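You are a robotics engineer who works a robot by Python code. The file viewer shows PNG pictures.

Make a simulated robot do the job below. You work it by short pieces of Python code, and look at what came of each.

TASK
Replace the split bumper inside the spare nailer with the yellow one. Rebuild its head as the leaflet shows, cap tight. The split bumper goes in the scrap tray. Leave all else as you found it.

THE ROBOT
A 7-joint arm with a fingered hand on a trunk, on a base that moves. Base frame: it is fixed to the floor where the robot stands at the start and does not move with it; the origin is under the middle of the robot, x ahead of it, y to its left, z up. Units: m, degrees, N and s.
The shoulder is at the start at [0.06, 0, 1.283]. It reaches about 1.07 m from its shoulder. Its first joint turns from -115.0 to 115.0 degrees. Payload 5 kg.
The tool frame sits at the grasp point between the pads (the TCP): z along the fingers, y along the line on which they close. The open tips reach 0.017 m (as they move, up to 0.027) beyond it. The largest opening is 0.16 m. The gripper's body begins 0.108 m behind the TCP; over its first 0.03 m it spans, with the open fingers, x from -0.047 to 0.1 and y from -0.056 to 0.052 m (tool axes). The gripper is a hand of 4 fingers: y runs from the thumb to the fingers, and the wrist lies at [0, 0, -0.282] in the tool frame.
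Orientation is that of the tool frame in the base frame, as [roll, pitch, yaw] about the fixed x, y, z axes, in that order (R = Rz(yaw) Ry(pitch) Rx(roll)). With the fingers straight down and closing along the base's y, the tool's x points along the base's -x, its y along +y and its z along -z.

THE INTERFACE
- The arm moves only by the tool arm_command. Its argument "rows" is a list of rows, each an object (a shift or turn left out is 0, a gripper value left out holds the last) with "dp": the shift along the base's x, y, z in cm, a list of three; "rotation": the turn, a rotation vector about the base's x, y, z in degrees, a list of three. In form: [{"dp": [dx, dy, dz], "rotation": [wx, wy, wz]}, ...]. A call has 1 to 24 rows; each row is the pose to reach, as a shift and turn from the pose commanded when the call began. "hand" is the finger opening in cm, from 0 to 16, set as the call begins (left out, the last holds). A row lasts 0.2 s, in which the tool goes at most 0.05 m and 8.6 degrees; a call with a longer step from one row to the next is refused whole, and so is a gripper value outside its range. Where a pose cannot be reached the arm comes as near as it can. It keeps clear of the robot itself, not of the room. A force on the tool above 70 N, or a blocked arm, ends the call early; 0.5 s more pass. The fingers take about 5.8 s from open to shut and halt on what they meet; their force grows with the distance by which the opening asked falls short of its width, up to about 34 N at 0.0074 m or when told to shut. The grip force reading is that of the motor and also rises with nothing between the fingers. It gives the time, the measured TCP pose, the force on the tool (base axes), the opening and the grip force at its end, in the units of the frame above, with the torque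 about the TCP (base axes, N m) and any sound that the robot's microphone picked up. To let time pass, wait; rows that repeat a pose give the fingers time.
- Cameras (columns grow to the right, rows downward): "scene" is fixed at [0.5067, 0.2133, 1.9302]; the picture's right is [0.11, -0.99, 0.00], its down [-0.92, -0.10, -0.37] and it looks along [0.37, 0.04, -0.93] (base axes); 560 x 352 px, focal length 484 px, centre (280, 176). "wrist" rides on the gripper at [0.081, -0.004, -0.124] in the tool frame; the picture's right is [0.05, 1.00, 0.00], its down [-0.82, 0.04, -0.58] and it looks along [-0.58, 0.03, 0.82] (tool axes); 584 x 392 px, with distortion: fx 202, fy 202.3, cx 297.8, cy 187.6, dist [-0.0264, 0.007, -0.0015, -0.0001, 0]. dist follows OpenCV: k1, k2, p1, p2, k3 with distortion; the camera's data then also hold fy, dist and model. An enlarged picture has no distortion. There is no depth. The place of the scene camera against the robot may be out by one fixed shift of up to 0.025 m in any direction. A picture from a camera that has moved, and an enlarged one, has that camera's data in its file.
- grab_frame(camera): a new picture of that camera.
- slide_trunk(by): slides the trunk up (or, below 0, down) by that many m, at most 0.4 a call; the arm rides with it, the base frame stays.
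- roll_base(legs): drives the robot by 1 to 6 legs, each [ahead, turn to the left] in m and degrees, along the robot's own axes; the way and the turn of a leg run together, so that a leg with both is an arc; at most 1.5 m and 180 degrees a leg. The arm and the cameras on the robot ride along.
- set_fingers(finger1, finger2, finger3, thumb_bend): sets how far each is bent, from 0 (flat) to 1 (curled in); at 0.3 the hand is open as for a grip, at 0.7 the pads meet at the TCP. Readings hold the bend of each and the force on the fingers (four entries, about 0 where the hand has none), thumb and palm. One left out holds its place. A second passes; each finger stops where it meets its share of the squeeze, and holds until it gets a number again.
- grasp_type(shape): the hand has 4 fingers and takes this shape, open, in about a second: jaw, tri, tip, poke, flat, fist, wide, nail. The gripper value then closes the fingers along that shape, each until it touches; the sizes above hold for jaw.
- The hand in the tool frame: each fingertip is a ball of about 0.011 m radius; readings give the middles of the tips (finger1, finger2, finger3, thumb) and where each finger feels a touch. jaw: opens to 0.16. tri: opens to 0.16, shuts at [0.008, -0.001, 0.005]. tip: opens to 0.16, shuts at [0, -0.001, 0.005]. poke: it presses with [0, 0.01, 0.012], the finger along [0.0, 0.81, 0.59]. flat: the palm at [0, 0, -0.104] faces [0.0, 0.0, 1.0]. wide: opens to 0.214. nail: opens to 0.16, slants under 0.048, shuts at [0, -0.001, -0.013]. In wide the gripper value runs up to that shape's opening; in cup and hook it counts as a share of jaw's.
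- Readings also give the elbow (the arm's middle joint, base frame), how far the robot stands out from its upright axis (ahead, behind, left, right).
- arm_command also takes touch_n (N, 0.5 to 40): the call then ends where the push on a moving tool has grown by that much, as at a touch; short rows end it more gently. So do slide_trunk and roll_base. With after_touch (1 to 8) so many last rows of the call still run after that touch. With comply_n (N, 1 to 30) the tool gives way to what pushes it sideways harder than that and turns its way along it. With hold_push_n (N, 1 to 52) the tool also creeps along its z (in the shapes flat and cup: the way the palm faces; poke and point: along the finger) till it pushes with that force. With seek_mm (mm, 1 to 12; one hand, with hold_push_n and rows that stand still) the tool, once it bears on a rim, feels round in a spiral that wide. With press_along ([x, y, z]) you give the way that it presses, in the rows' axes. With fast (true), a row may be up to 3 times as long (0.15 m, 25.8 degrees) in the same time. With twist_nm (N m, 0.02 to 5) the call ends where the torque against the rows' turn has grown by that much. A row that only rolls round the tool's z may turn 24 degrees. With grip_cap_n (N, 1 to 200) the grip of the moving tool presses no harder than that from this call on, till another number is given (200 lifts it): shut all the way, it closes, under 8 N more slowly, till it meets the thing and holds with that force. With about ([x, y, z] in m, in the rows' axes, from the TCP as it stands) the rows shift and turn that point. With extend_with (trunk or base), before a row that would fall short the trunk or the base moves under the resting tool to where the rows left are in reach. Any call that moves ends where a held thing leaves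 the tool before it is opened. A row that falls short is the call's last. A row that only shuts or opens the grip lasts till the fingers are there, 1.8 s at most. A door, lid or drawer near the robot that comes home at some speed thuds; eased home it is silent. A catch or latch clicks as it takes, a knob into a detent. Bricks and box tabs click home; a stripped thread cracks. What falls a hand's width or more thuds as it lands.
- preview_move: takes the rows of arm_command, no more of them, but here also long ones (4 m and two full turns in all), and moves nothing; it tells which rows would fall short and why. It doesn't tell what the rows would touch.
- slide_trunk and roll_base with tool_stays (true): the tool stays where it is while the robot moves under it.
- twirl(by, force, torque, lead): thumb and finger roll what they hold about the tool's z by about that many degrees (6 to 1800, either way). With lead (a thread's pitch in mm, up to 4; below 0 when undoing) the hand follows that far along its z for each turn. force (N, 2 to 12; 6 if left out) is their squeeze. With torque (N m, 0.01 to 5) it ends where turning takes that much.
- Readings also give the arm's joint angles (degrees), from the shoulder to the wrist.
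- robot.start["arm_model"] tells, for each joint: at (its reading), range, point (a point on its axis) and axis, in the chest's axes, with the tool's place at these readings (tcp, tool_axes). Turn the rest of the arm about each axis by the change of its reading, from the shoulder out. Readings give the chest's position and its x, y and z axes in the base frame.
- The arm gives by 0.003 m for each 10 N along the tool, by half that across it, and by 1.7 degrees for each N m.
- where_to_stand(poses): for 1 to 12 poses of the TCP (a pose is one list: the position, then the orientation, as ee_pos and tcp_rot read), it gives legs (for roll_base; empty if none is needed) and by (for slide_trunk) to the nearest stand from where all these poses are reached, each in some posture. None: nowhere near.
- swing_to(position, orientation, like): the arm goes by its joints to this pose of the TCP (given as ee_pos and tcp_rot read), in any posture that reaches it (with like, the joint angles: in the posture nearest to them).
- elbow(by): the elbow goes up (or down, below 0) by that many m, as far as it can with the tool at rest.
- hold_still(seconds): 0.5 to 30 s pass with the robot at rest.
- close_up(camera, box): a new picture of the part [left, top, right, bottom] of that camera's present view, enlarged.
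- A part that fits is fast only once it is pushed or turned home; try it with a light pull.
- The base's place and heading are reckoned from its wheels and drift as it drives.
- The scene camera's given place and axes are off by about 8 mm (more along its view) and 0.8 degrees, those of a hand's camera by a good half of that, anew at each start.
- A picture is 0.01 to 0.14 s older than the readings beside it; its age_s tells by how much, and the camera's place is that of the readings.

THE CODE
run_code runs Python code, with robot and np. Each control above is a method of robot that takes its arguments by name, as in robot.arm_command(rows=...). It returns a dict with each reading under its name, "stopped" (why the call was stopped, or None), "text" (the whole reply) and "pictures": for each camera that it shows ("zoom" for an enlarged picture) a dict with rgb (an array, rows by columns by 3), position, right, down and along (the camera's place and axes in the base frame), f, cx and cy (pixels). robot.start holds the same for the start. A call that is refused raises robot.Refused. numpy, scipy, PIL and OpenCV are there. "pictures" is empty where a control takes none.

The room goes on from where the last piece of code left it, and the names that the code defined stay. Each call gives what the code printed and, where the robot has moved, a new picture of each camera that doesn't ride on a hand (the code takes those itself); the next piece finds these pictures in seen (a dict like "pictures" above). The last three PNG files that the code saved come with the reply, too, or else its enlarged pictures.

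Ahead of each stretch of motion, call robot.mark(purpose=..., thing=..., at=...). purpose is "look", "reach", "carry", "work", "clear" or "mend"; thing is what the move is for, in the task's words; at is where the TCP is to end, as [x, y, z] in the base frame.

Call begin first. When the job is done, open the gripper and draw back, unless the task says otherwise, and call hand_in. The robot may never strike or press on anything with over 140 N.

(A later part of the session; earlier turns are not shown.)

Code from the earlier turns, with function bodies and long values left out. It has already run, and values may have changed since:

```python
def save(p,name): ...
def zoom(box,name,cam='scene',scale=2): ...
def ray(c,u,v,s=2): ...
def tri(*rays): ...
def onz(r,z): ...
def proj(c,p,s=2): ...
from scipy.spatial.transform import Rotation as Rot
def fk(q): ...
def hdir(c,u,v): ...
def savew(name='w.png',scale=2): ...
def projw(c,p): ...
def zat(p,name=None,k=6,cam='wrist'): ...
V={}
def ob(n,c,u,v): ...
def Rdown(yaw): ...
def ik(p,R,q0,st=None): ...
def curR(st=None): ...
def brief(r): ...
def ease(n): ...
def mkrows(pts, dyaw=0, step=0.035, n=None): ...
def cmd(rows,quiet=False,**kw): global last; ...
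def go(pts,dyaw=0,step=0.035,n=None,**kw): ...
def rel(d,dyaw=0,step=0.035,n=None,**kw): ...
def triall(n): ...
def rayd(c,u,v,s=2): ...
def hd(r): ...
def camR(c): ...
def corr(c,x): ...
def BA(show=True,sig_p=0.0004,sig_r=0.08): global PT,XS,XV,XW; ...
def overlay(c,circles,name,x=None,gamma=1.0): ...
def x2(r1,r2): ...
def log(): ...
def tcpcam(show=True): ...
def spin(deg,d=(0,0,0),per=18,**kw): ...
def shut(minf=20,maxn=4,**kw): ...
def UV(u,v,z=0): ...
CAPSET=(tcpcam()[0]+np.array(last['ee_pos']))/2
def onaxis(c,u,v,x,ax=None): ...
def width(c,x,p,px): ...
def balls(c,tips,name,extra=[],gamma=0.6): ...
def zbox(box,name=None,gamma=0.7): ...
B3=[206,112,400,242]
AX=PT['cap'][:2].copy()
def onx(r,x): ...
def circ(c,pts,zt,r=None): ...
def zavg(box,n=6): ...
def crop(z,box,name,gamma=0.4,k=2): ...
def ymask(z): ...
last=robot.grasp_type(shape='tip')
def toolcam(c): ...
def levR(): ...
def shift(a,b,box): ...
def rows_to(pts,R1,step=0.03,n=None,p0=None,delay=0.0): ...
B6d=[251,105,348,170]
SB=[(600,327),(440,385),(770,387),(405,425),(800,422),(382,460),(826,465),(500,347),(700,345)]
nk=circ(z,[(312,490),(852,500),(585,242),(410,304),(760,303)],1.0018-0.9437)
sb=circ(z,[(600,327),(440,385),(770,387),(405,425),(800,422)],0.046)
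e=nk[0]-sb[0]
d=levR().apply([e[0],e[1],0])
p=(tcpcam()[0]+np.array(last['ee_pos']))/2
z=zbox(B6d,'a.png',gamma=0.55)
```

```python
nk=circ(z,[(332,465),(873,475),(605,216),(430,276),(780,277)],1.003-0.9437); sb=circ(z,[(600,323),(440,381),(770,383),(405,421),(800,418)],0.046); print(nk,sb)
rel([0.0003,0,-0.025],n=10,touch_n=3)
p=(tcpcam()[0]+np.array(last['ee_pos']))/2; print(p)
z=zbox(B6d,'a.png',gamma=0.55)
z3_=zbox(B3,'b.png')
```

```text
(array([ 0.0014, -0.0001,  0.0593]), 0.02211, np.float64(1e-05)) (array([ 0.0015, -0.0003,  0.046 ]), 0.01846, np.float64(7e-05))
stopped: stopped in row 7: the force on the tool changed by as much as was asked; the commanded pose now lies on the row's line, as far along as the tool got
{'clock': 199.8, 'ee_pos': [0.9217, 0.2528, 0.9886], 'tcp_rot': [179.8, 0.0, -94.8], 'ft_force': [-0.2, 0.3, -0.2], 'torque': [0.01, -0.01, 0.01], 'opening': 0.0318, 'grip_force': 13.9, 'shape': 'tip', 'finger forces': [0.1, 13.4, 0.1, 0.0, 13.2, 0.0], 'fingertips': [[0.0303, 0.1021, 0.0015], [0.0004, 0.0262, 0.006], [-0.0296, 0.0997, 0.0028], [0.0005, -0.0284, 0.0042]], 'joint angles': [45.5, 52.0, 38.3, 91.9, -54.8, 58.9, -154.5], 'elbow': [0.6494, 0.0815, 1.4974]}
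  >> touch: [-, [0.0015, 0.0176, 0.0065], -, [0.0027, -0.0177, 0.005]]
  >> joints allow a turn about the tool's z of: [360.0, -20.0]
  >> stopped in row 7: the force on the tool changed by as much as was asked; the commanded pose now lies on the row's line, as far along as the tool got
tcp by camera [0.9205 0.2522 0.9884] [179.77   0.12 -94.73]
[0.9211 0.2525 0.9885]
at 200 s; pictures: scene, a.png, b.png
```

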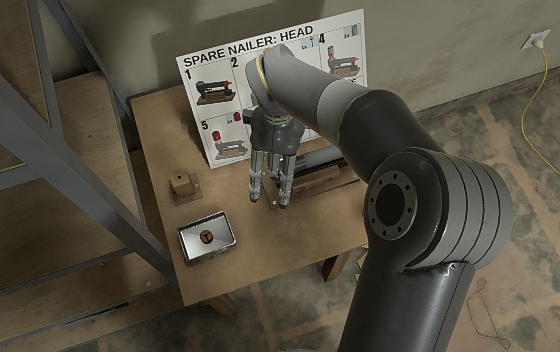

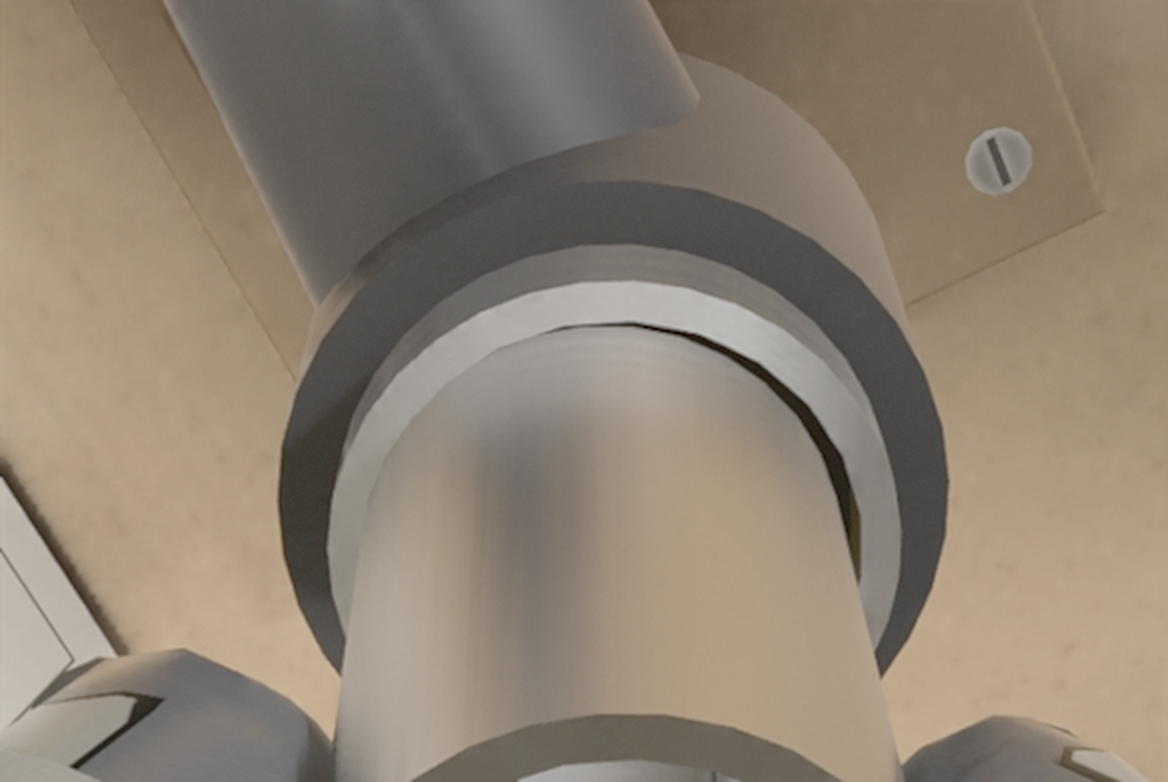

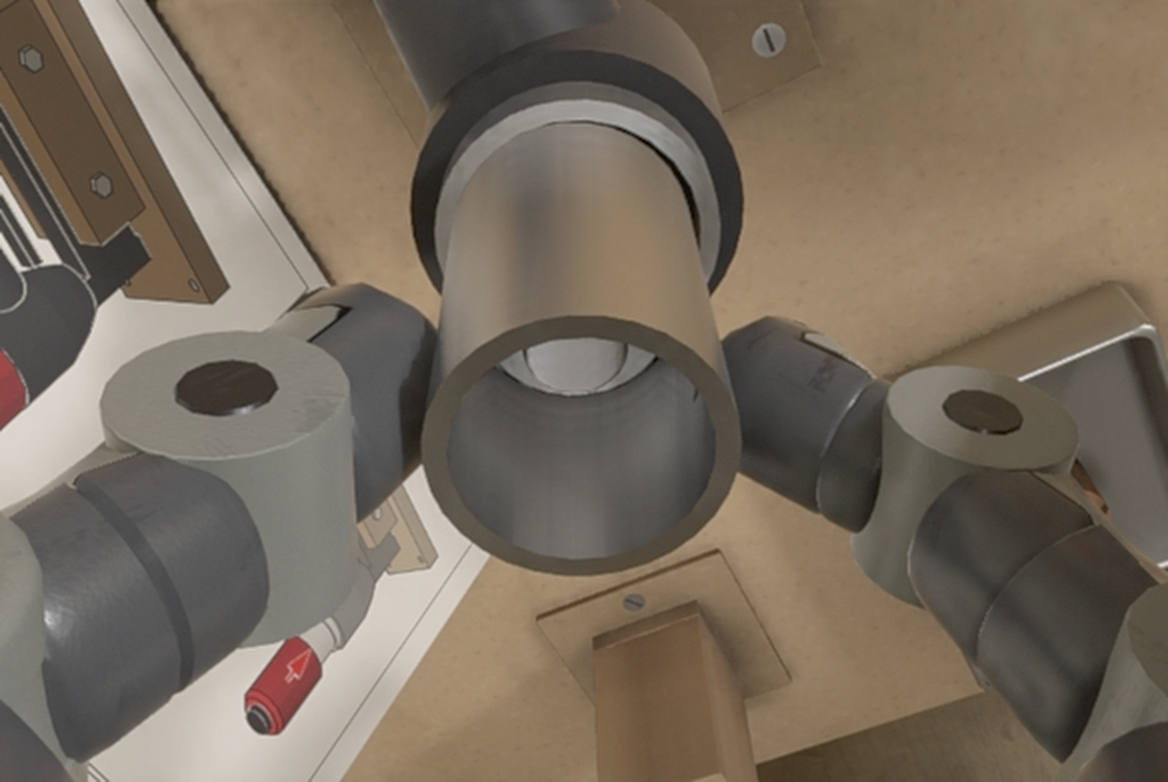

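```python
d=levR().apply([-0.0001,0.0006,0]); print(d)
rel([d[0],d[1],0],n=2,quiet=True)
z=zbox(B6d,'c.png',gamma=0.55)
rel([0,0,-0.011],n=6,touch_n=3.5)
p=(tcpcam()[0]+np.array(last['ee_pos']))/2; print(p)
z=zbox(B6d,'a.png',gamma=0.55)
z3_=zbox(B3,'b.png')
```

```text
[-0.0006  0.0001  0.    ]
stopped: stopped in row 6: the force on the tool changed by as much as was asked; the commanded pose now lies on the row's line, as far along as the tool got
{'clock': 202.1, 'ee_pos': [0.921, 0.2531, 0.9831], 'tcp_rot': [179.8, 0.0, -94.8], 'ft_force': [0.3, 0.2, 1.7], 'torque': [0.0, 0.01, -0.01], 'opening': 0.0318, 'grip_force': 13.8, 'shape': 'tip', 'finger forces': [0.0, 13.2, 0.0, 0.0, 13.4, 0.0], 'fingertips': [[0.0303, 0.1021, 0.0015], [0.0004, 0.0262, 0.006], [-0.0296, 0.0997, 0.0028], [0.0005, -0.0284, 0.0042]], 'joint angles': [45.2, 52.5, 37.9, 92.0, -55.0, 58.1, -154.0], 'elbow': [0.6483, 0.081, 1.4968]}
  >> touch: [-, [0.0019, 0.0187, 0.0062], -, [0.0016, -0.0183, 0.0039]]
  >> joints allow a turn about the tool's z of: [360.0, -20.0]
  >> stopped in row 6: the force on the tool changed by as much as was asked; the commanded pose now lies on the row's line, as far along as the tool got
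tcp by camera [0.9203 0.253  0.9819] [179.77   0.13 -94.87]
[0.9207 0.2531 0.9825]
at 202 s; pictures: scene, c.png, a.png, b.png
```

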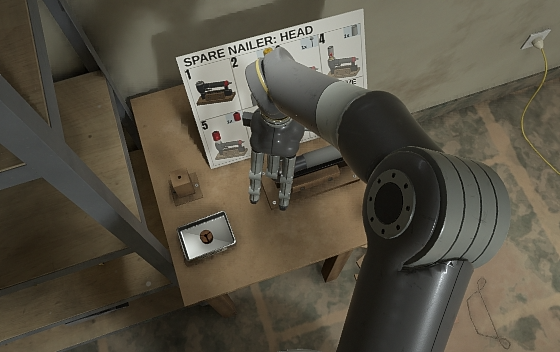

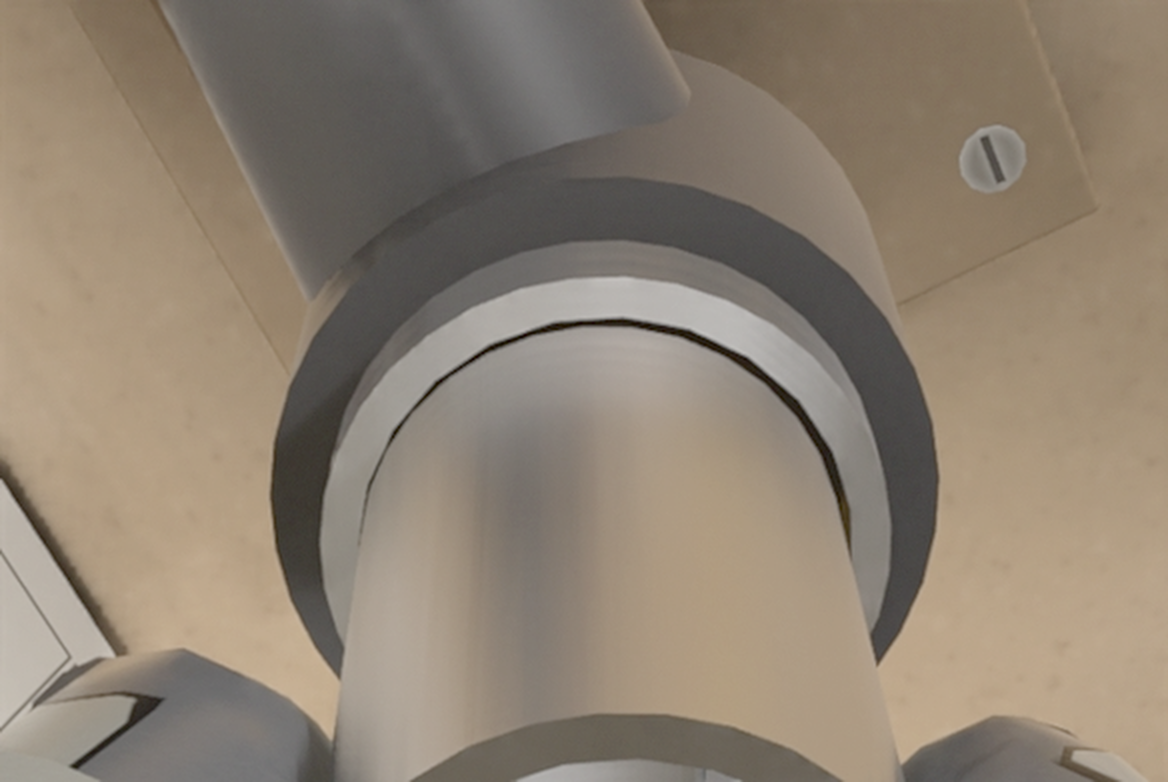

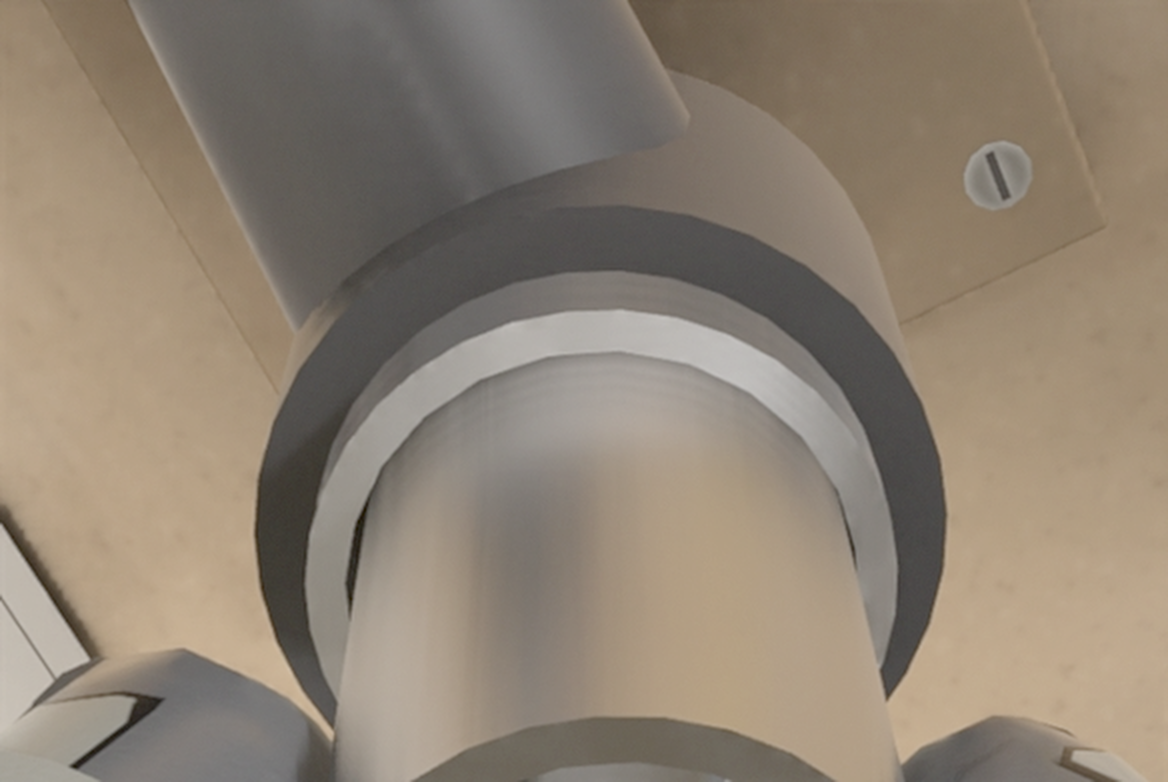

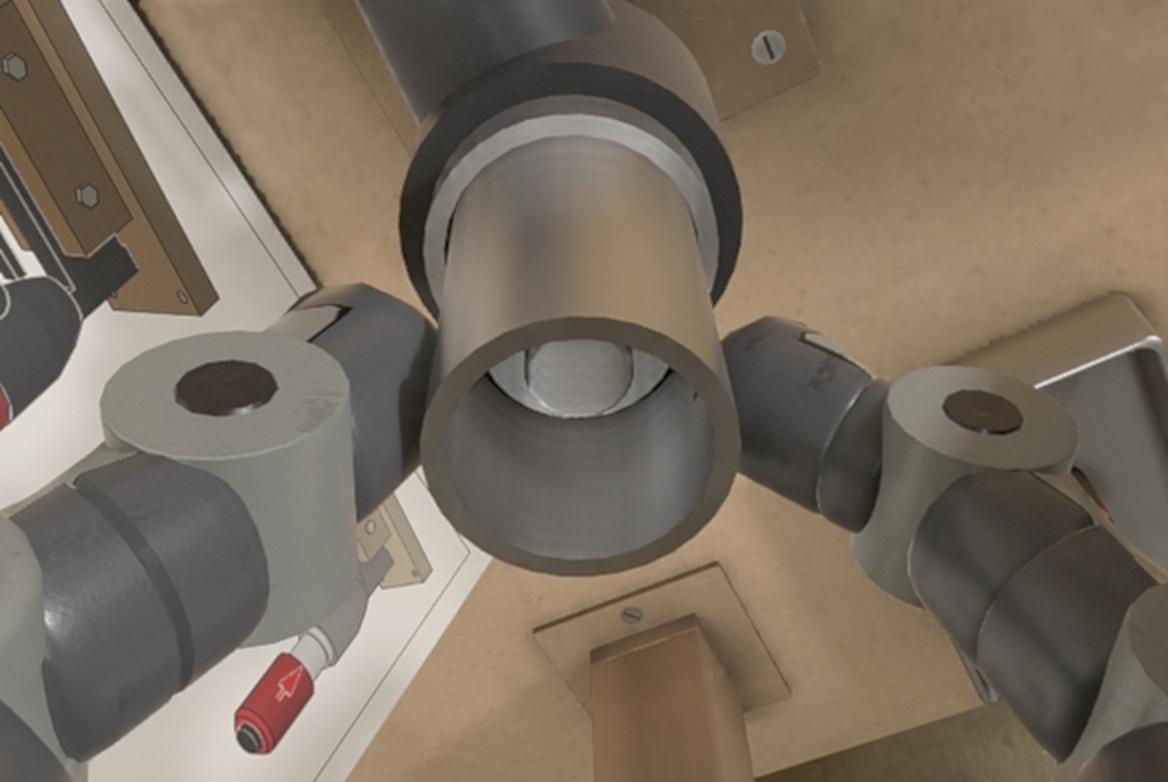

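```python
robot.mark(purpose='clear',thing='sleeve (cylinder)',at=[float(AX[0]),float(AX[1]),1.03])
last=robot.grasp_type(shape='jaw')
ROLL=Rot.identity()
z=zbox(B3,'b.png')
cs=corr(V['capset'],XW); cc=onz(ray(cs,612.5,474),0.8387+0.0354); print(cc,CAPSET)
robot.mark(purpose='reach',thing='cap',at=[float(CAPSET[0]),float(CAPSET[1]),0.8387])
cmd(mkrows(np.array([[p[0],p[1],1.04],[0.893,0.12,1.03],[CAPSET[0],CAPSET[1],0.93],[CAPSET[0],CAPSET[1],0.8387]])-p,-22,n=18),hand=7.2)
p=(tcpcam()[0]+np.array(last['ee_pos']))/2; print(p)
B2=[150,100,450,300]
V['c1']=zbox(B2,'a.png')
zp=zat([0.921,0.251,0.98],'c.png',k=6,cam='scene')
```

```text
[0.8742 0.0235 0.8741] [0.8764 0.0218 0.8387]
stopped: None
{'clock': 207.1, 'ee_pos': [0.8761, 0.0216, 0.8369], 'tcp_rot': [-180.0, 0.0, -117.1], 'ft_force': [0.4, -0.1, -0.2], 'torque': [-0.02, -0.01, -0.01], 'opening': 0.0719, 'grip_force': 0.1, 'shape': 'jaw', 'finger forces': [0.0, 0.0, 0.0, 0.0, 0.0, 0.0], 'fingertips': [[0.0293, 0.0458, 0.0064], [0.0002, 0.0464, 0.0065], [-0.0293, 0.0464, 0.0065], [0.0008, -0.0493, 0.0035]], 'joint angles': [61.6, 62.2, 25.6, 95.4, -54.3, 38.4, -144.0], 'elbow': [0.642, -0.03, 1.4342]}
  >> joints allow a turn about the tool's z of: [360.0, -30.0]
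tcp by camera [0.8758 0.0219 0.8369] [ 179.83    0.   -116.99]
[0.876  0.0217 0.8369]
at 207 s; pictures: scene, b.png, a.png, c.png
```

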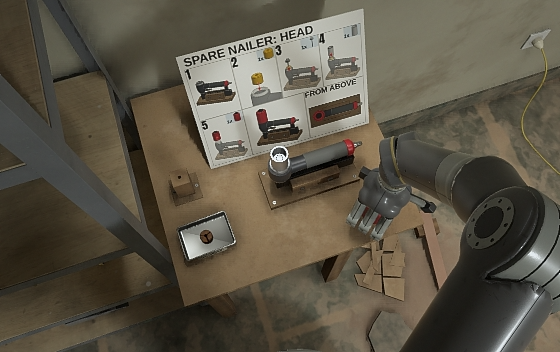

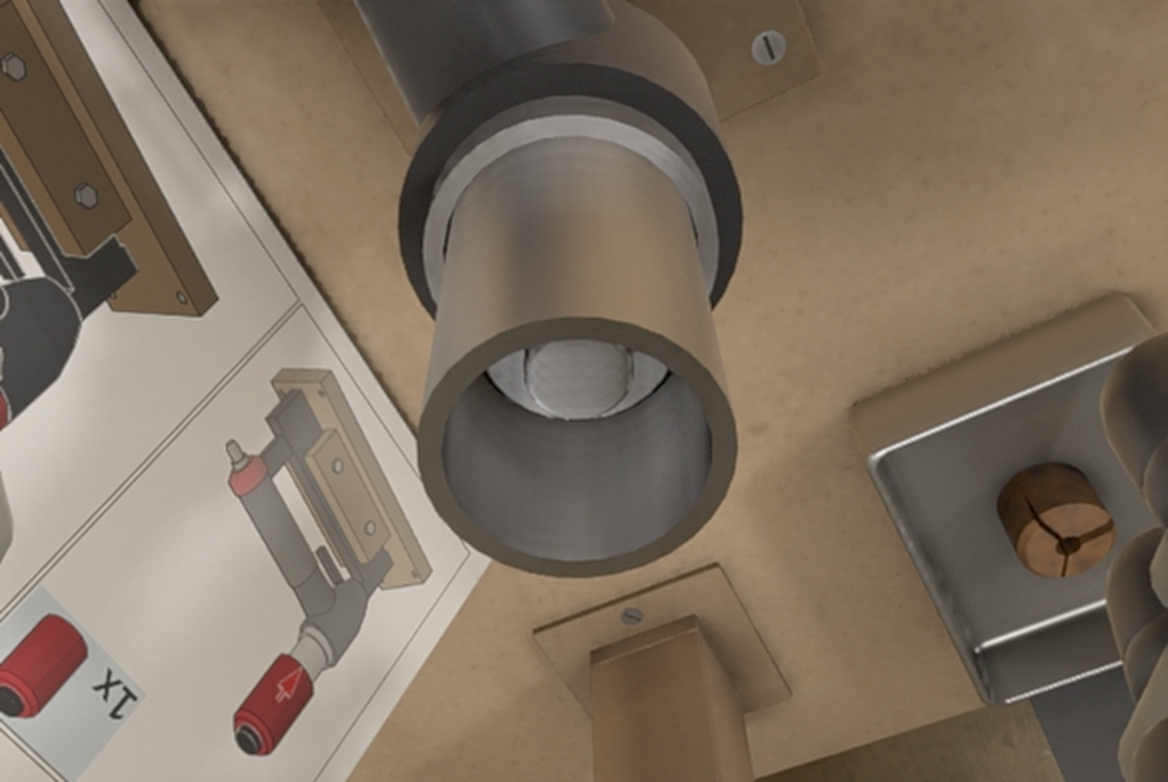

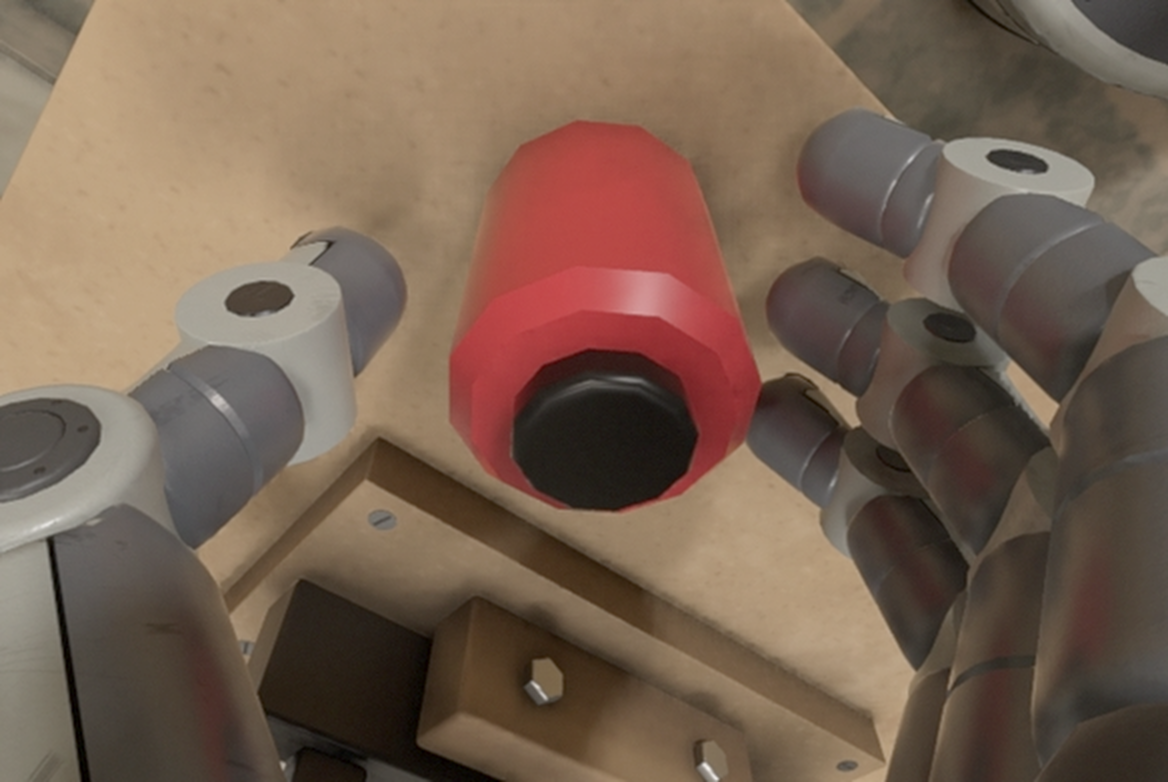

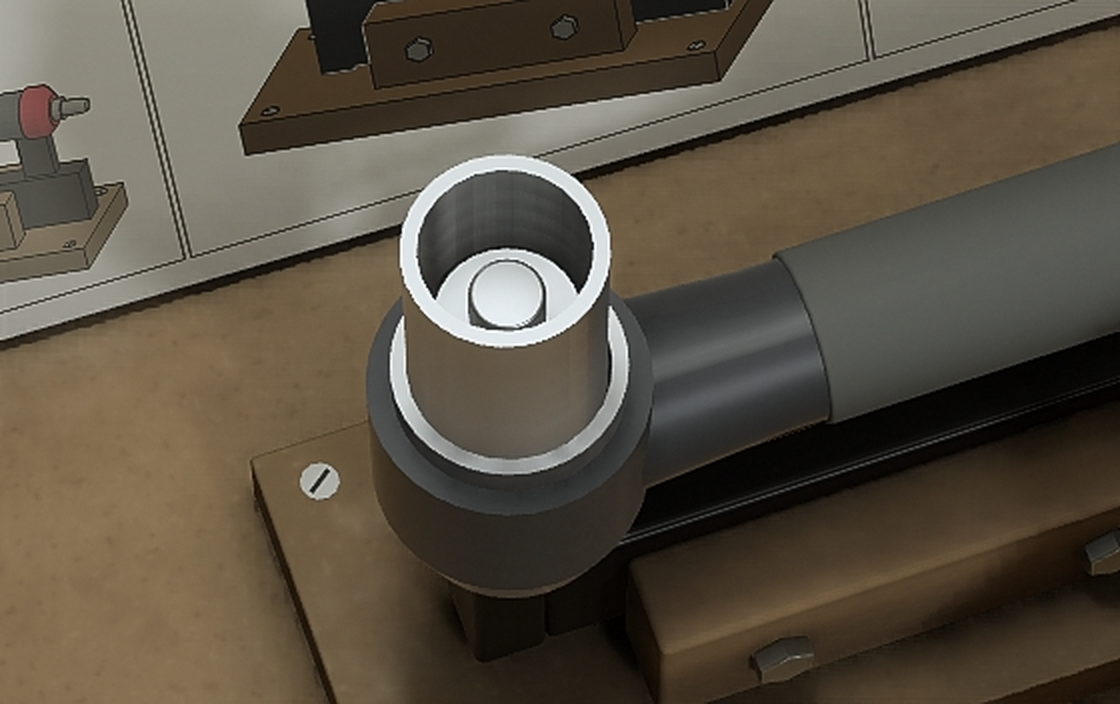

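```python
z=V['c1']; tc=corr(toolcam(z),XW)
print(onz(ray(tc,605,446),-0.0372),circ(z,[(578,121),(638,125),(521,146),(686,158)],0.0369,0.026))
r_=V['capref']; print('ref',circ(r_,[(588,347),(660,351),(522,376)],0.0387,0.026), circ(r_,[(432,650),(831,685),(620,533),(718,542)],-0.0225))
print('now',circ(z,[(450,360),(762,385),(578,267),(664,274)],-0.0243))
```

```text
[-0.0012  0.0018 -0.0372] (array([-0.0007,  0.0018,  0.0369]), 0.026, np.float64(0.00015))
ref (array([0.0002, 0.0005, 0.0387]), 0.026, np.float64(1e-05)) (array([-0.0025,  0.0018, -0.0225]), 0.02712, np.float64(0.00038))
now (array([-0.0031,  0.0019, -0.0243]), 0.02705, np.float64(4e-05))
at 207 s; pictures: none, as the robot has not moved
```

```python
d=levR().apply([-0.0008,0.0016,0])
cmd([{'dp':[float(d[0]*100),float(d[1]*100),0.1]}]*2,hand=6,grip_cap_n=200,quiet=True)
shut(minf=20)
p=(tcpcam()[0]+np.array(last['ee_pos']))/2; CG=p.copy(); print(p)
V['c2']=zbox(B2,'a.png')
```

```text
210.7 0.0346 24.2 [7.1, 6.8, 8.0, 0.1, 21.4, 0.0]
stopped: None
{'clock': 210.7, 'ee_pos': [0.8742, 0.0227, 0.8378], 'tcp_rot': [-180.0, 0.0, -117.0], 'ft_force': [-0.2, 0.0, 0.5], 'torque': [-0.01, 0.04, 0.0], 'opening': 0.0346, 'grip_force': 24.2, 'shape': 'jaw', 'finger forces': [7.1, 6.8, 8.0, 0.1, 21.4, 0.0], 'fingertips': [[0.0296, 0.0161, 0.0062], [-0.0002, 0.0327, 0.0063], [-0.0301, 0.0103, 0.0062], [-0.0005, -0.0363, 0.0029]], 'joint angles': [61.5, 62.0, 25.6, 95.8, -54.3, 38.2, -143.7], 'elbow': [0.6415, -0.0296, 1.4351]}
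  >> mean force: [-0.07, 0.1, 0.05]
  >> touch: [[0.0244, 0.0136, 0.0062], [0.0009, 0.0252, 0.0053], [-0.023, 0.0062, 0.0064], [-0.0006, -0.0256, 0.0041]]
  >> joints allow a turn about the tool's z of: [360.0, -30.0]
tcp by camera [0.8755 0.0237 0.8379] [ 179.92   -0.01 -116.9 ]
[0.8748 0.0232 0.8378]
at 211 s; pictures: scene, a.png
```

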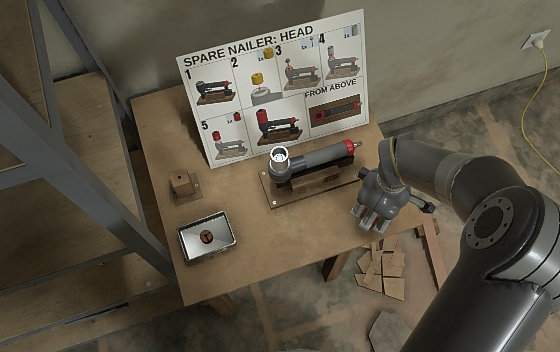

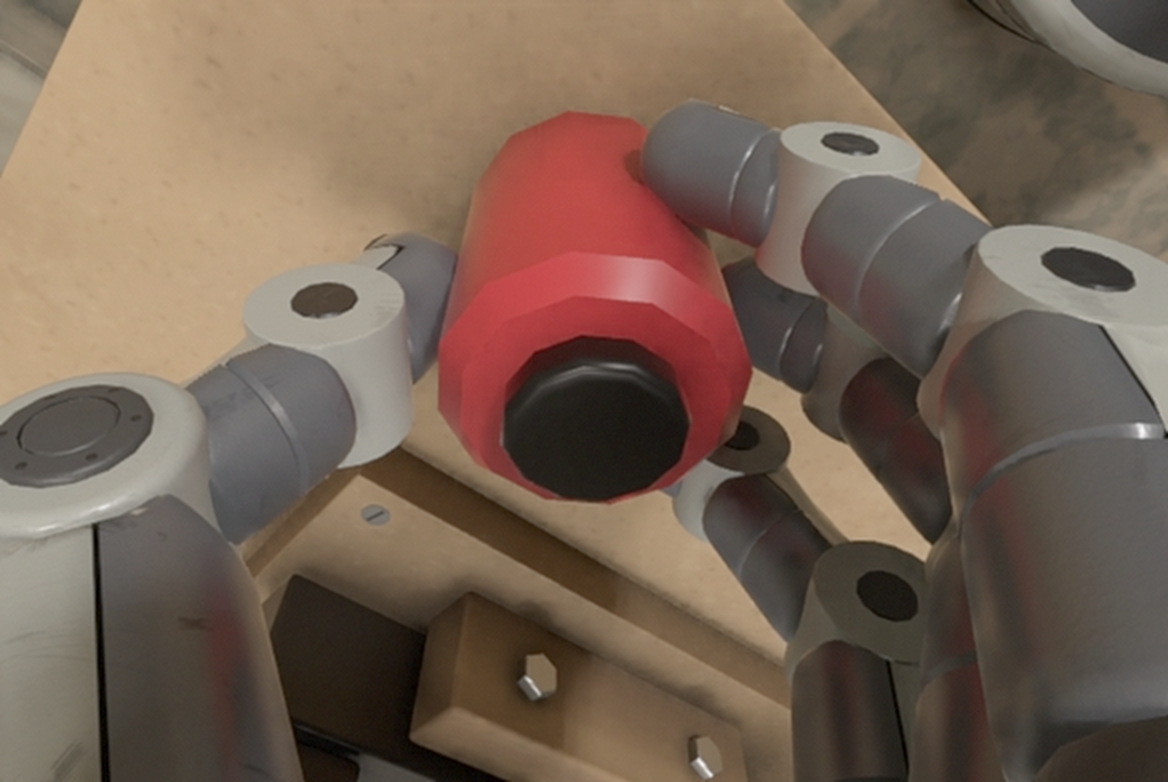

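```python
robot.mark(purpose='carry',thing='cap',at=[float(AX[0]),float(AX[1]),0.9795])
tgt=np.array([AX[0],AX[1]+0.0007,1.045])
cmd(mkrows(np.array([[p[0],p[1],0.93],[0.893,0.13,1.062],[tgt[0],tgt[1],1.068],tgt])-p,22.2,0.03))
p=(tcpcam()[0]+np.array(last['ee_pos']))/2; print(p)
V['c3']=zbox(B2,'b.png')
V['c3z']=zbox(B6d,'a.png',gamma=0.55)
```

```text
stopped: None
{'clock': 214.6, 'ee_pos': [0.9216, 0.2508, 1.0458], 'tcp_rot': [-180.0, 0.0, -94.6], 'ft_force': [0.2, 0.1, -1.7], 'torque': [-0.01, -0.02, 0.03], 'opening': 0.0335, 'grip_force': 33.7, 'shape': 'jaw', 'finger forces': [10.2, 10.1, 9.9, 0.0, 29.9, 0.1], 'fingertips': [[0.0296, 0.0161, 0.0062], [-0.0002, 0.0327, 0.0063], [-0.0301, 0.0103, 0.0062], [-0.0004, -0.0353, 0.0036]], 'joint angles': [47.3, 46.9, 40.9, 91.8, -53.2, 64.4, -158.7], 'elbow': [0.6268, 0.0779, 1.528]}
  >> touch: [[0.0235, 0.0134, 0.0056], [0.0014, 0.0248, 0.0056], [-0.0237, 0.0066, 0.0066], [-0.0011, -0.0258, 0.0037]]
  >> joints allow a turn about the tool's z of: [360.0, -20.0]
tcp by camera [0.9218 0.2495 1.0455] [179.96  -0.07 -94.66]
[0.9217 0.2501 1.0457]
at 215 s; pictures: scene, b.png, a.png
```

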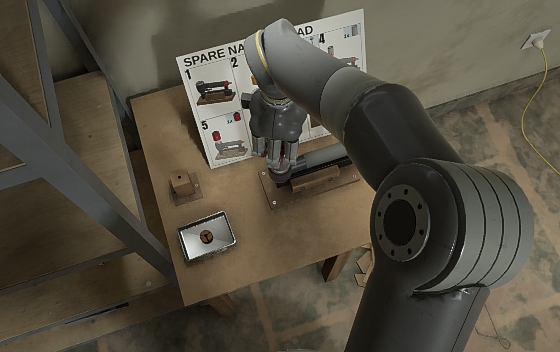

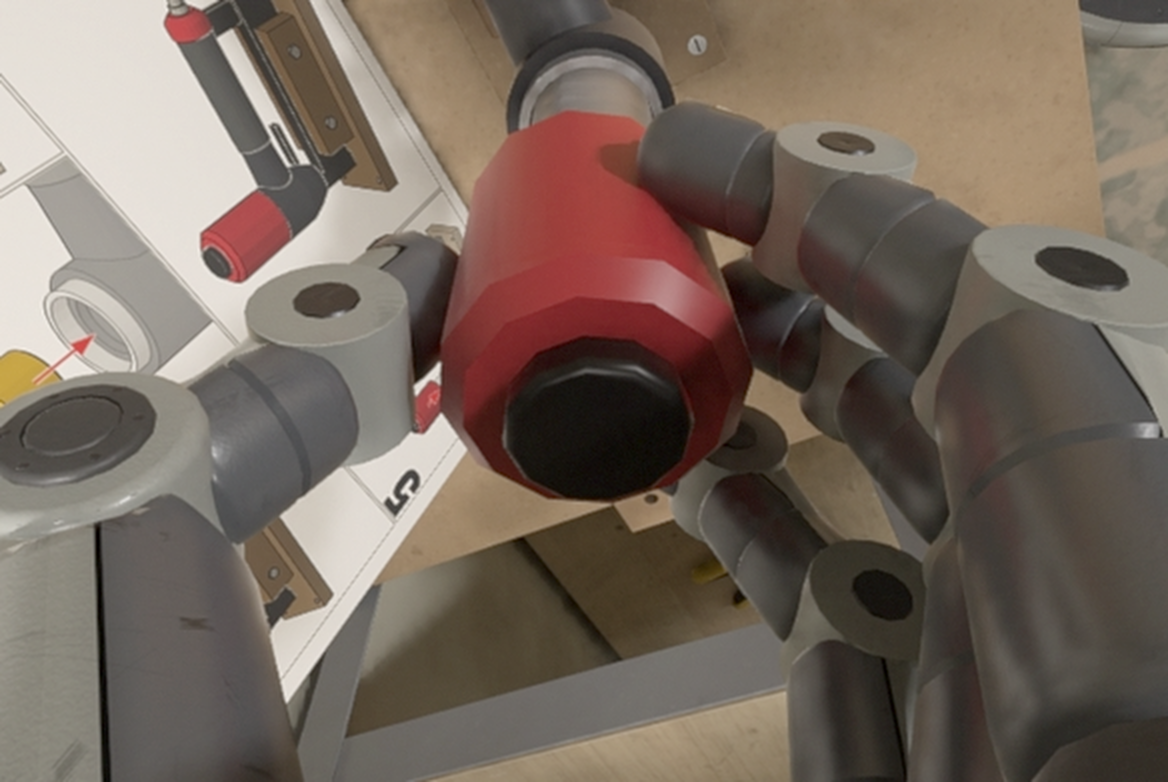

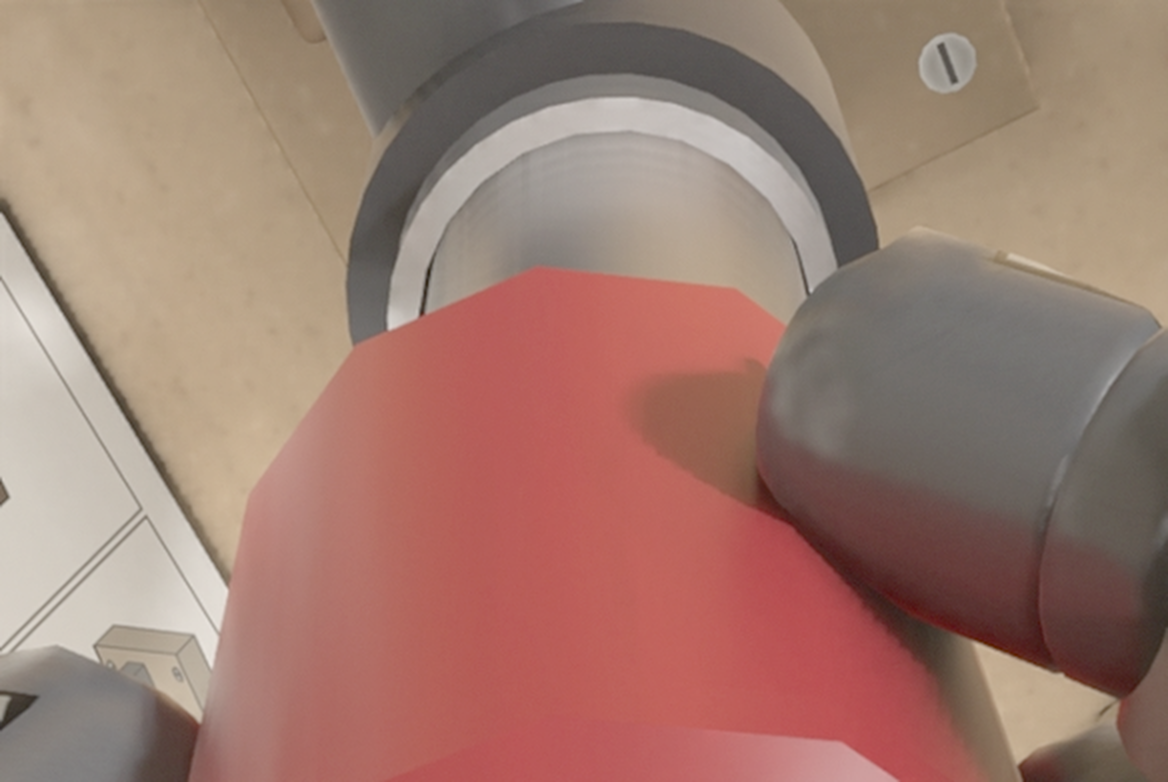

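```python
z=V['c3z']
nk=circ(z,[(387,315),(617,96),(460,156),(775,160),(836,262)],1.0457-0.9437); print('neck',nk)
CB=[(538,267),(736,289),(355,346),(249,499)]
cb=circ(z,CB,0.0378); print('cap',cb, circ(z,CB,0.0378,0.026)); print('top',onz(ray(corr(toolcam(V['c3']),XW),598,435),-0.0363))
cb=circ(z,CB,0.0378,0.026)
e=nk[0]-cb[0]; d=levR().apply([e[0],e[1],0]); print(e,d)
rel([[d[0],d[1],-0.008],[d[0],d[1],-0.059]],n=12,touch_n=3)
p=(tcpcam()[0]+np.array(last['ee_pos']))/2; print(p)
z=zbox(B6d,'a.png',gamma=0.55)
```

```text
neck (array([-0.0009,  0.0013,  0.102 ]), 0.02203, np.float64(7e-05))
cap (array([ 0.0003, -0.0012,  0.0378]), 0.02676, np.float64(1e-05)) (array([ 0.0011, -0.0016,  0.0378]), 0.026, np.float64(0.00014))
top [ 0.0003  0.0006 -0.0363]
[-0.002   0.0029  0.0642] [-0.0027  0.0022  0.    ]
stopped: None
{'clock': 217.7, 'ee_pos': [0.9178, 0.253, 0.9861], 'tcp_rot': [-180.0, 0.0, -94.6], 'ft_force': [1.4, -0.6, -0.6], 'torque': [0.01, 0.0, 0.0], 'opening': 0.0335, 'grip_force': 34.1, 'shape': 'jaw', 'finger forces': [10.2, 10.1, 10.0, 0.0, 29.9, 0.0], 'fingertips': [[0.0296, 0.0161, 0.0062], [-0.0002, 0.0327, 0.0063], [-0.0301, 0.0103, 0.0062], [-0.0004, -0.0353, 0.0036]], 'joint angles': [45.3, 51.6, 38.0, 92.9, -54.8, 57.9, -153.8], 'elbow': [0.6468, 0.0791, 1.5031]}
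  >> touch: [[0.0242, 0.0136, 0.0063], [-0.0004, 0.0251, 0.0064], [-0.0225, 0.0074, 0.0061], [-0.0018, -0.0261, 0.0034]]
  >> joints allow a turn about the tool's z of: [360.0, -20.0]
tcp by camera [0.9183 0.2537 0.9864] [179.99   0.03 -94.6 ]
[0.918  0.2533 0.9862]
at 218 s; pictures: scene, a.png
```

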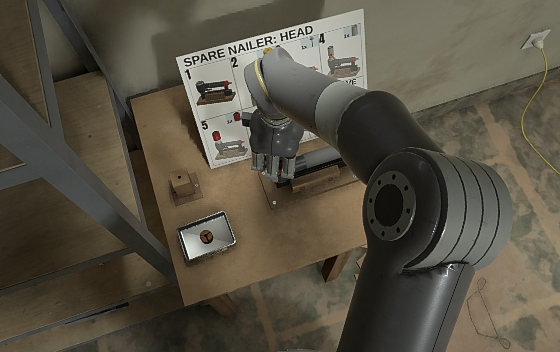

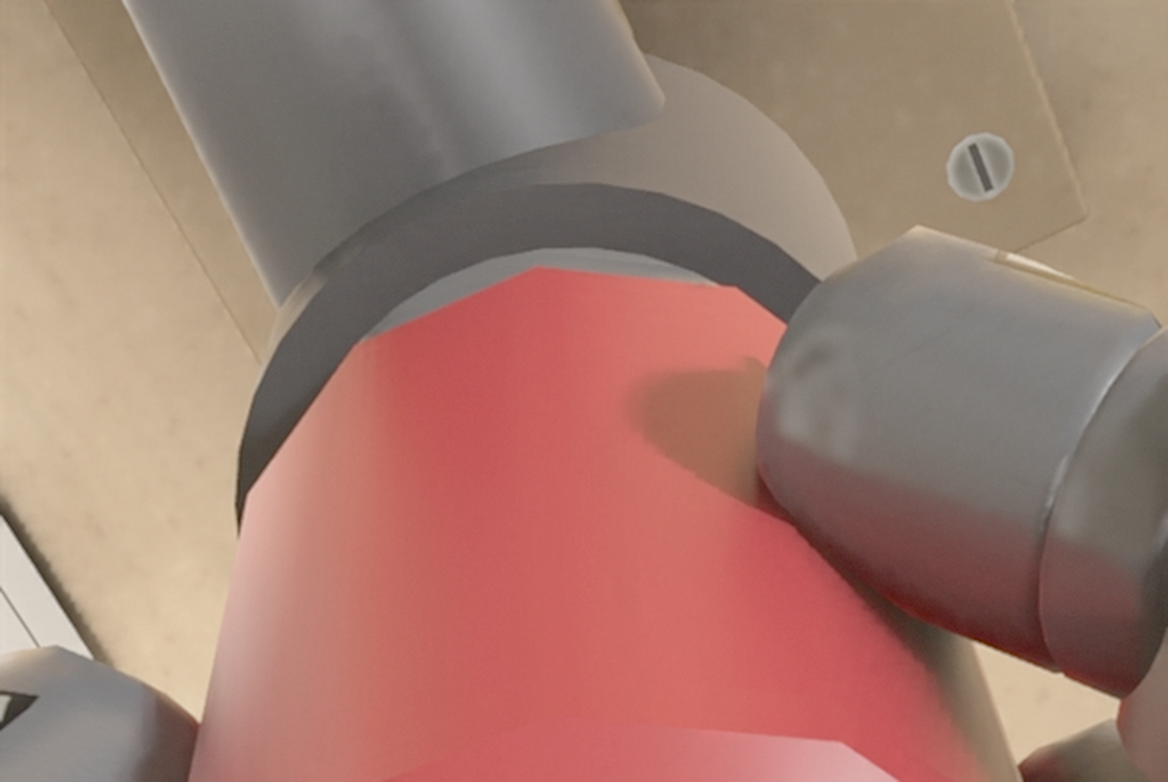

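```python
z0=V['c3z']
print('before foot',circ(z0,[(617,73),(470,128),(765,132)],1.0457-0.9357,0.022),'shoulder',circ(z0,[(346,290),(615,22),(800,100),(420,98),(878,245)],1.0457-0.9357))
ft=circ(z,[(365,337),(450,274),(575,247),(722,285)],0.9862-0.9357,0.022); sh=circ(z,[(237,490),(575,183),(290,325),(760,238),(820,288)],0.9862-0.9357); print('foot',ft,'shoulder',sh)
tc=corr(toolcam(z),XW); P=np.array([onz(ray(tc,*uv),0.0378) for uv in [(736,289),(538,267),(355,346),(249,499)]]); print(np.linalg.norm(np.diff(P,axis=0),axis=1)/2/np.sin(np.radians(15)))
for r in (0.0263,0.0265,0.0268): print(circ(z,CB,0.0378,r))
```

```text
before foot (array([-0.001 ,  0.0013,  0.11  ]), 0.022, np.float64(8e-05)) shoulder (array([-0.0008,  0.0011,  0.11  ]), 0.02652, np.float64(0.00029))
foot (array([ 0.0019, -0.0025,  0.0505]), 0.022, np.float64(5e-05)) shoulder (array([ 0.0024, -0.003 ,  0.0505]), 0.02612, np.float64(1e-05))
[0.0265 0.027  0.0273]
(array([ 0.0007, -0.0014,  0.0378]), 0.0263, np.float64(9e-05))
(array([ 0.0005, -0.0013,  0.0378]), 0.0265, np.float64(5e-05))
(array([ 0.0002, -0.0011,  0.0378]), 0.0268, np.float64(1e-05))
at 218 s; pictures: none, as the robot has not moved
```

```python
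d=levR().apply([0.0016,-0.0021,0]); rv=levR().apply([1,0,0])*-1.2
cmd([{'dp':[float(d[0]*100*e),float(d[1]*100*e),-0.2*e],'rotation':[float(x*e) for x in rv]} for e in (0.5,1)],quiet=True)
ROLL=Rot.from_rotvec([np.radians(-1.2),0,0])
p=(tcpcam()[0]+np.array(last['ee_pos']))/2; print(p)
z=zbox(B6d,'b.png',gamma=0.55)
rel([0,0,-0.009],n=6,touch_n=4)
p=(tcpcam()[0]+np.array(last['ee_pos']))/2; print(p)
z=zbox(B6d,'a.png',gamma=0.55)
```

```text
tcp by camera [0.9199 0.2517 0.985 ] [178.51   0.14 -94.62]
[0.9197 0.2518 0.9849]
stopped: stopped in row 5: the force on the tool changed by as much as was asked; the commanded pose now lies on the row's line, as far along as the tool got
{'clock': 220.0, 'ee_pos': [0.9208, 0.2502, 0.9798], 'tcp_rot': [178.6, 0.1, -94.7], 'ft_force': [-0.4, -0.3, 0.2], 'torque': [0.01, -0.03, 0.01], 'opening': 0.0337, 'grip_force': 33.7, 'shape': 'jaw', 'finger forces': [12.0, 10.5, 10.0, 0.0, 31.1, 0.1], 'fingertips': [[0.0296, 0.0161, 0.0062], [-0.0002, 0.0327, 0.0063], [-0.0301, 0.0103, 0.0062], [-0.0004, -0.0353, 0.0036]], 'joint angles': [45.1, 53.3, 37.8, 90.8, -54.5, 59.8, -155.9], 'elbow': [0.6535, 0.0836, 1.4903]}
  >> touch: [[0.0239, 0.0117, 0.0065], [0.0, 0.0245, 0.0058], [-0.0226, 0.007, 0.0057], [-0.0007, -0.0258, 0.0043]]
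  >> joints allow a turn about the tool's z of: [360.0, -20.0]
  >> stopped in row 5: the force on the tool changed by as much as was asked; the commanded pose now lies on the row's line, as far along as the tool got
tcp by camera [0.9214 0.252  0.9803] [178.54   0.08 -94.64]
[0.9211 0.2511 0.98  ]
at 220 s; pictures: scene, b.png, a.png
```

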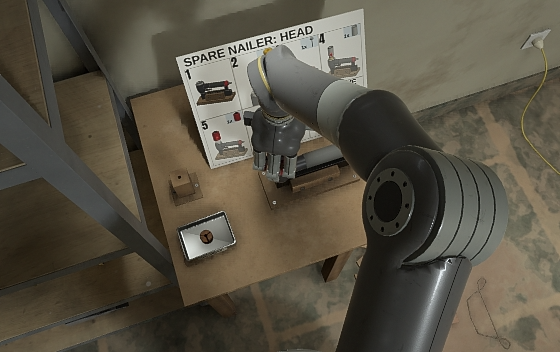

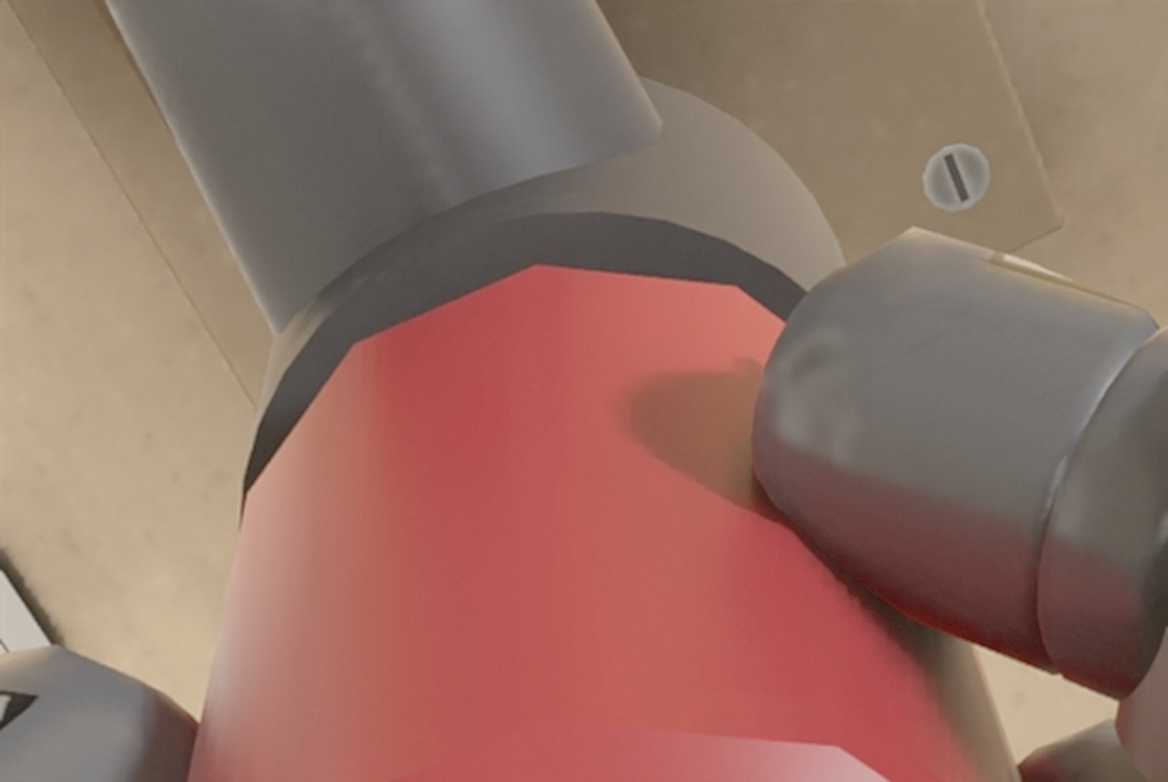

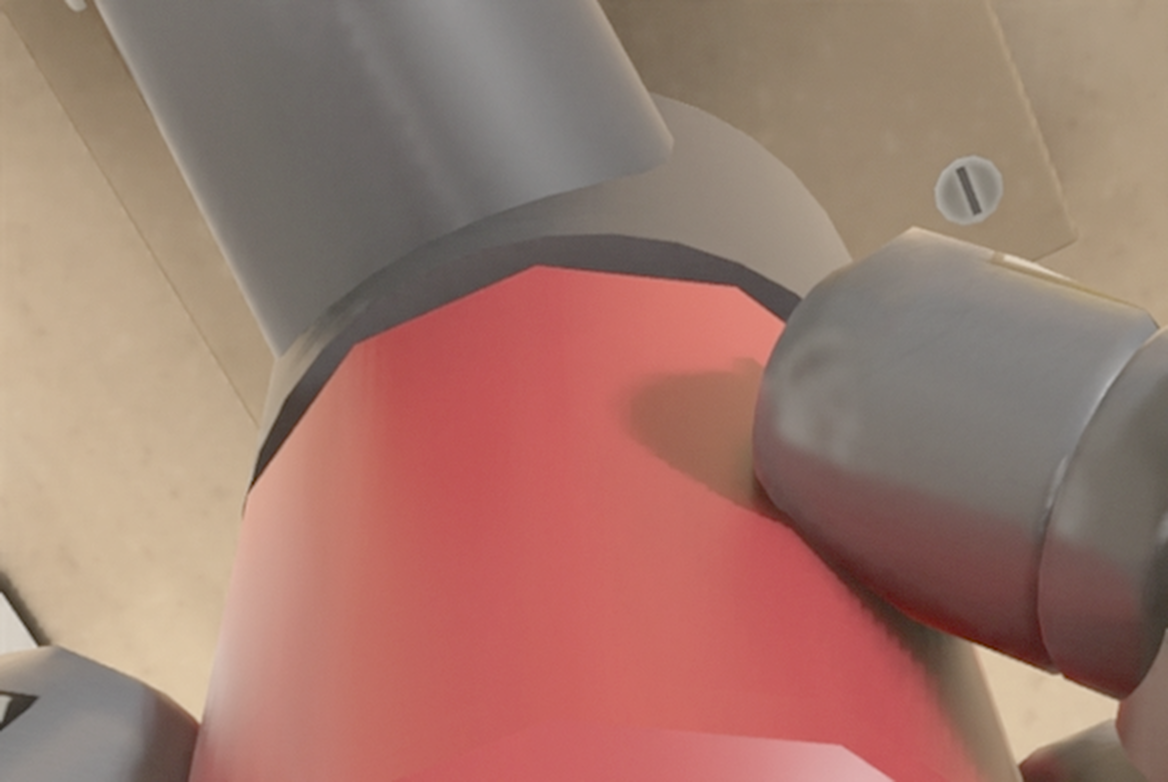

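```python
robot.mark(purpose='work',thing='cap (screw tight)',at=[float(AX[0]),float(AX[1]),0.974])
rel([0,0,0],dyaw=-150,n=23,hold_push_n=4,twist_nm=0.5)
p=(tcpcam()[0]+np.array(last['ee_pos']))/2; print(p)
z=zbox(B6d,'a.png',gamma=0.55)
z=zbox(B2,'b.png')
```

```text
stopped: None
{'clock': 225.0, 'ee_pos': [0.9226, 0.2483, 0.9789], 'tcp_rot': [178.7, 0.3, 115.3], 'ft_force': [1.5, -4.9, 3.1], 'torque': [-0.11, 0.04, 0.02], 'opening': 0.0338, 'grip_force': 34.1, 'shape': 'jaw', 'finger forces': [11.4, 12.2, 11.7, 0.1, 33.3, 0.1], 'fingertips': [[0.0302, 0.0156, 0.0063], [-0.0002, 0.0327, 0.0063], [-0.0301, 0.0103, 0.0062], [-0.0004, -0.0353, 0.0036]], 'joint angles': [24.8, 45.3, 7.7, 93.6, -20.4, 46.9, -22.3], 'elbow': [0.6337, 0.1758, 1.5271]}
  >> touch: [[0.0234, 0.0121, 0.0053], [-0.0002, 0.0255, 0.0057], [-0.023, 0.0075, 0.006], [-0.0006, -0.0257, 0.0048]]
  >> joints allow a turn about the tool's z of: [280.0, -170.0]
tcp by camera [0.9217 0.2512 0.9786] [178.66   0.22 115.26]
[0.9222 0.2497 0.9787]
at 225 s; pictures: scene, a.png, b.png
```

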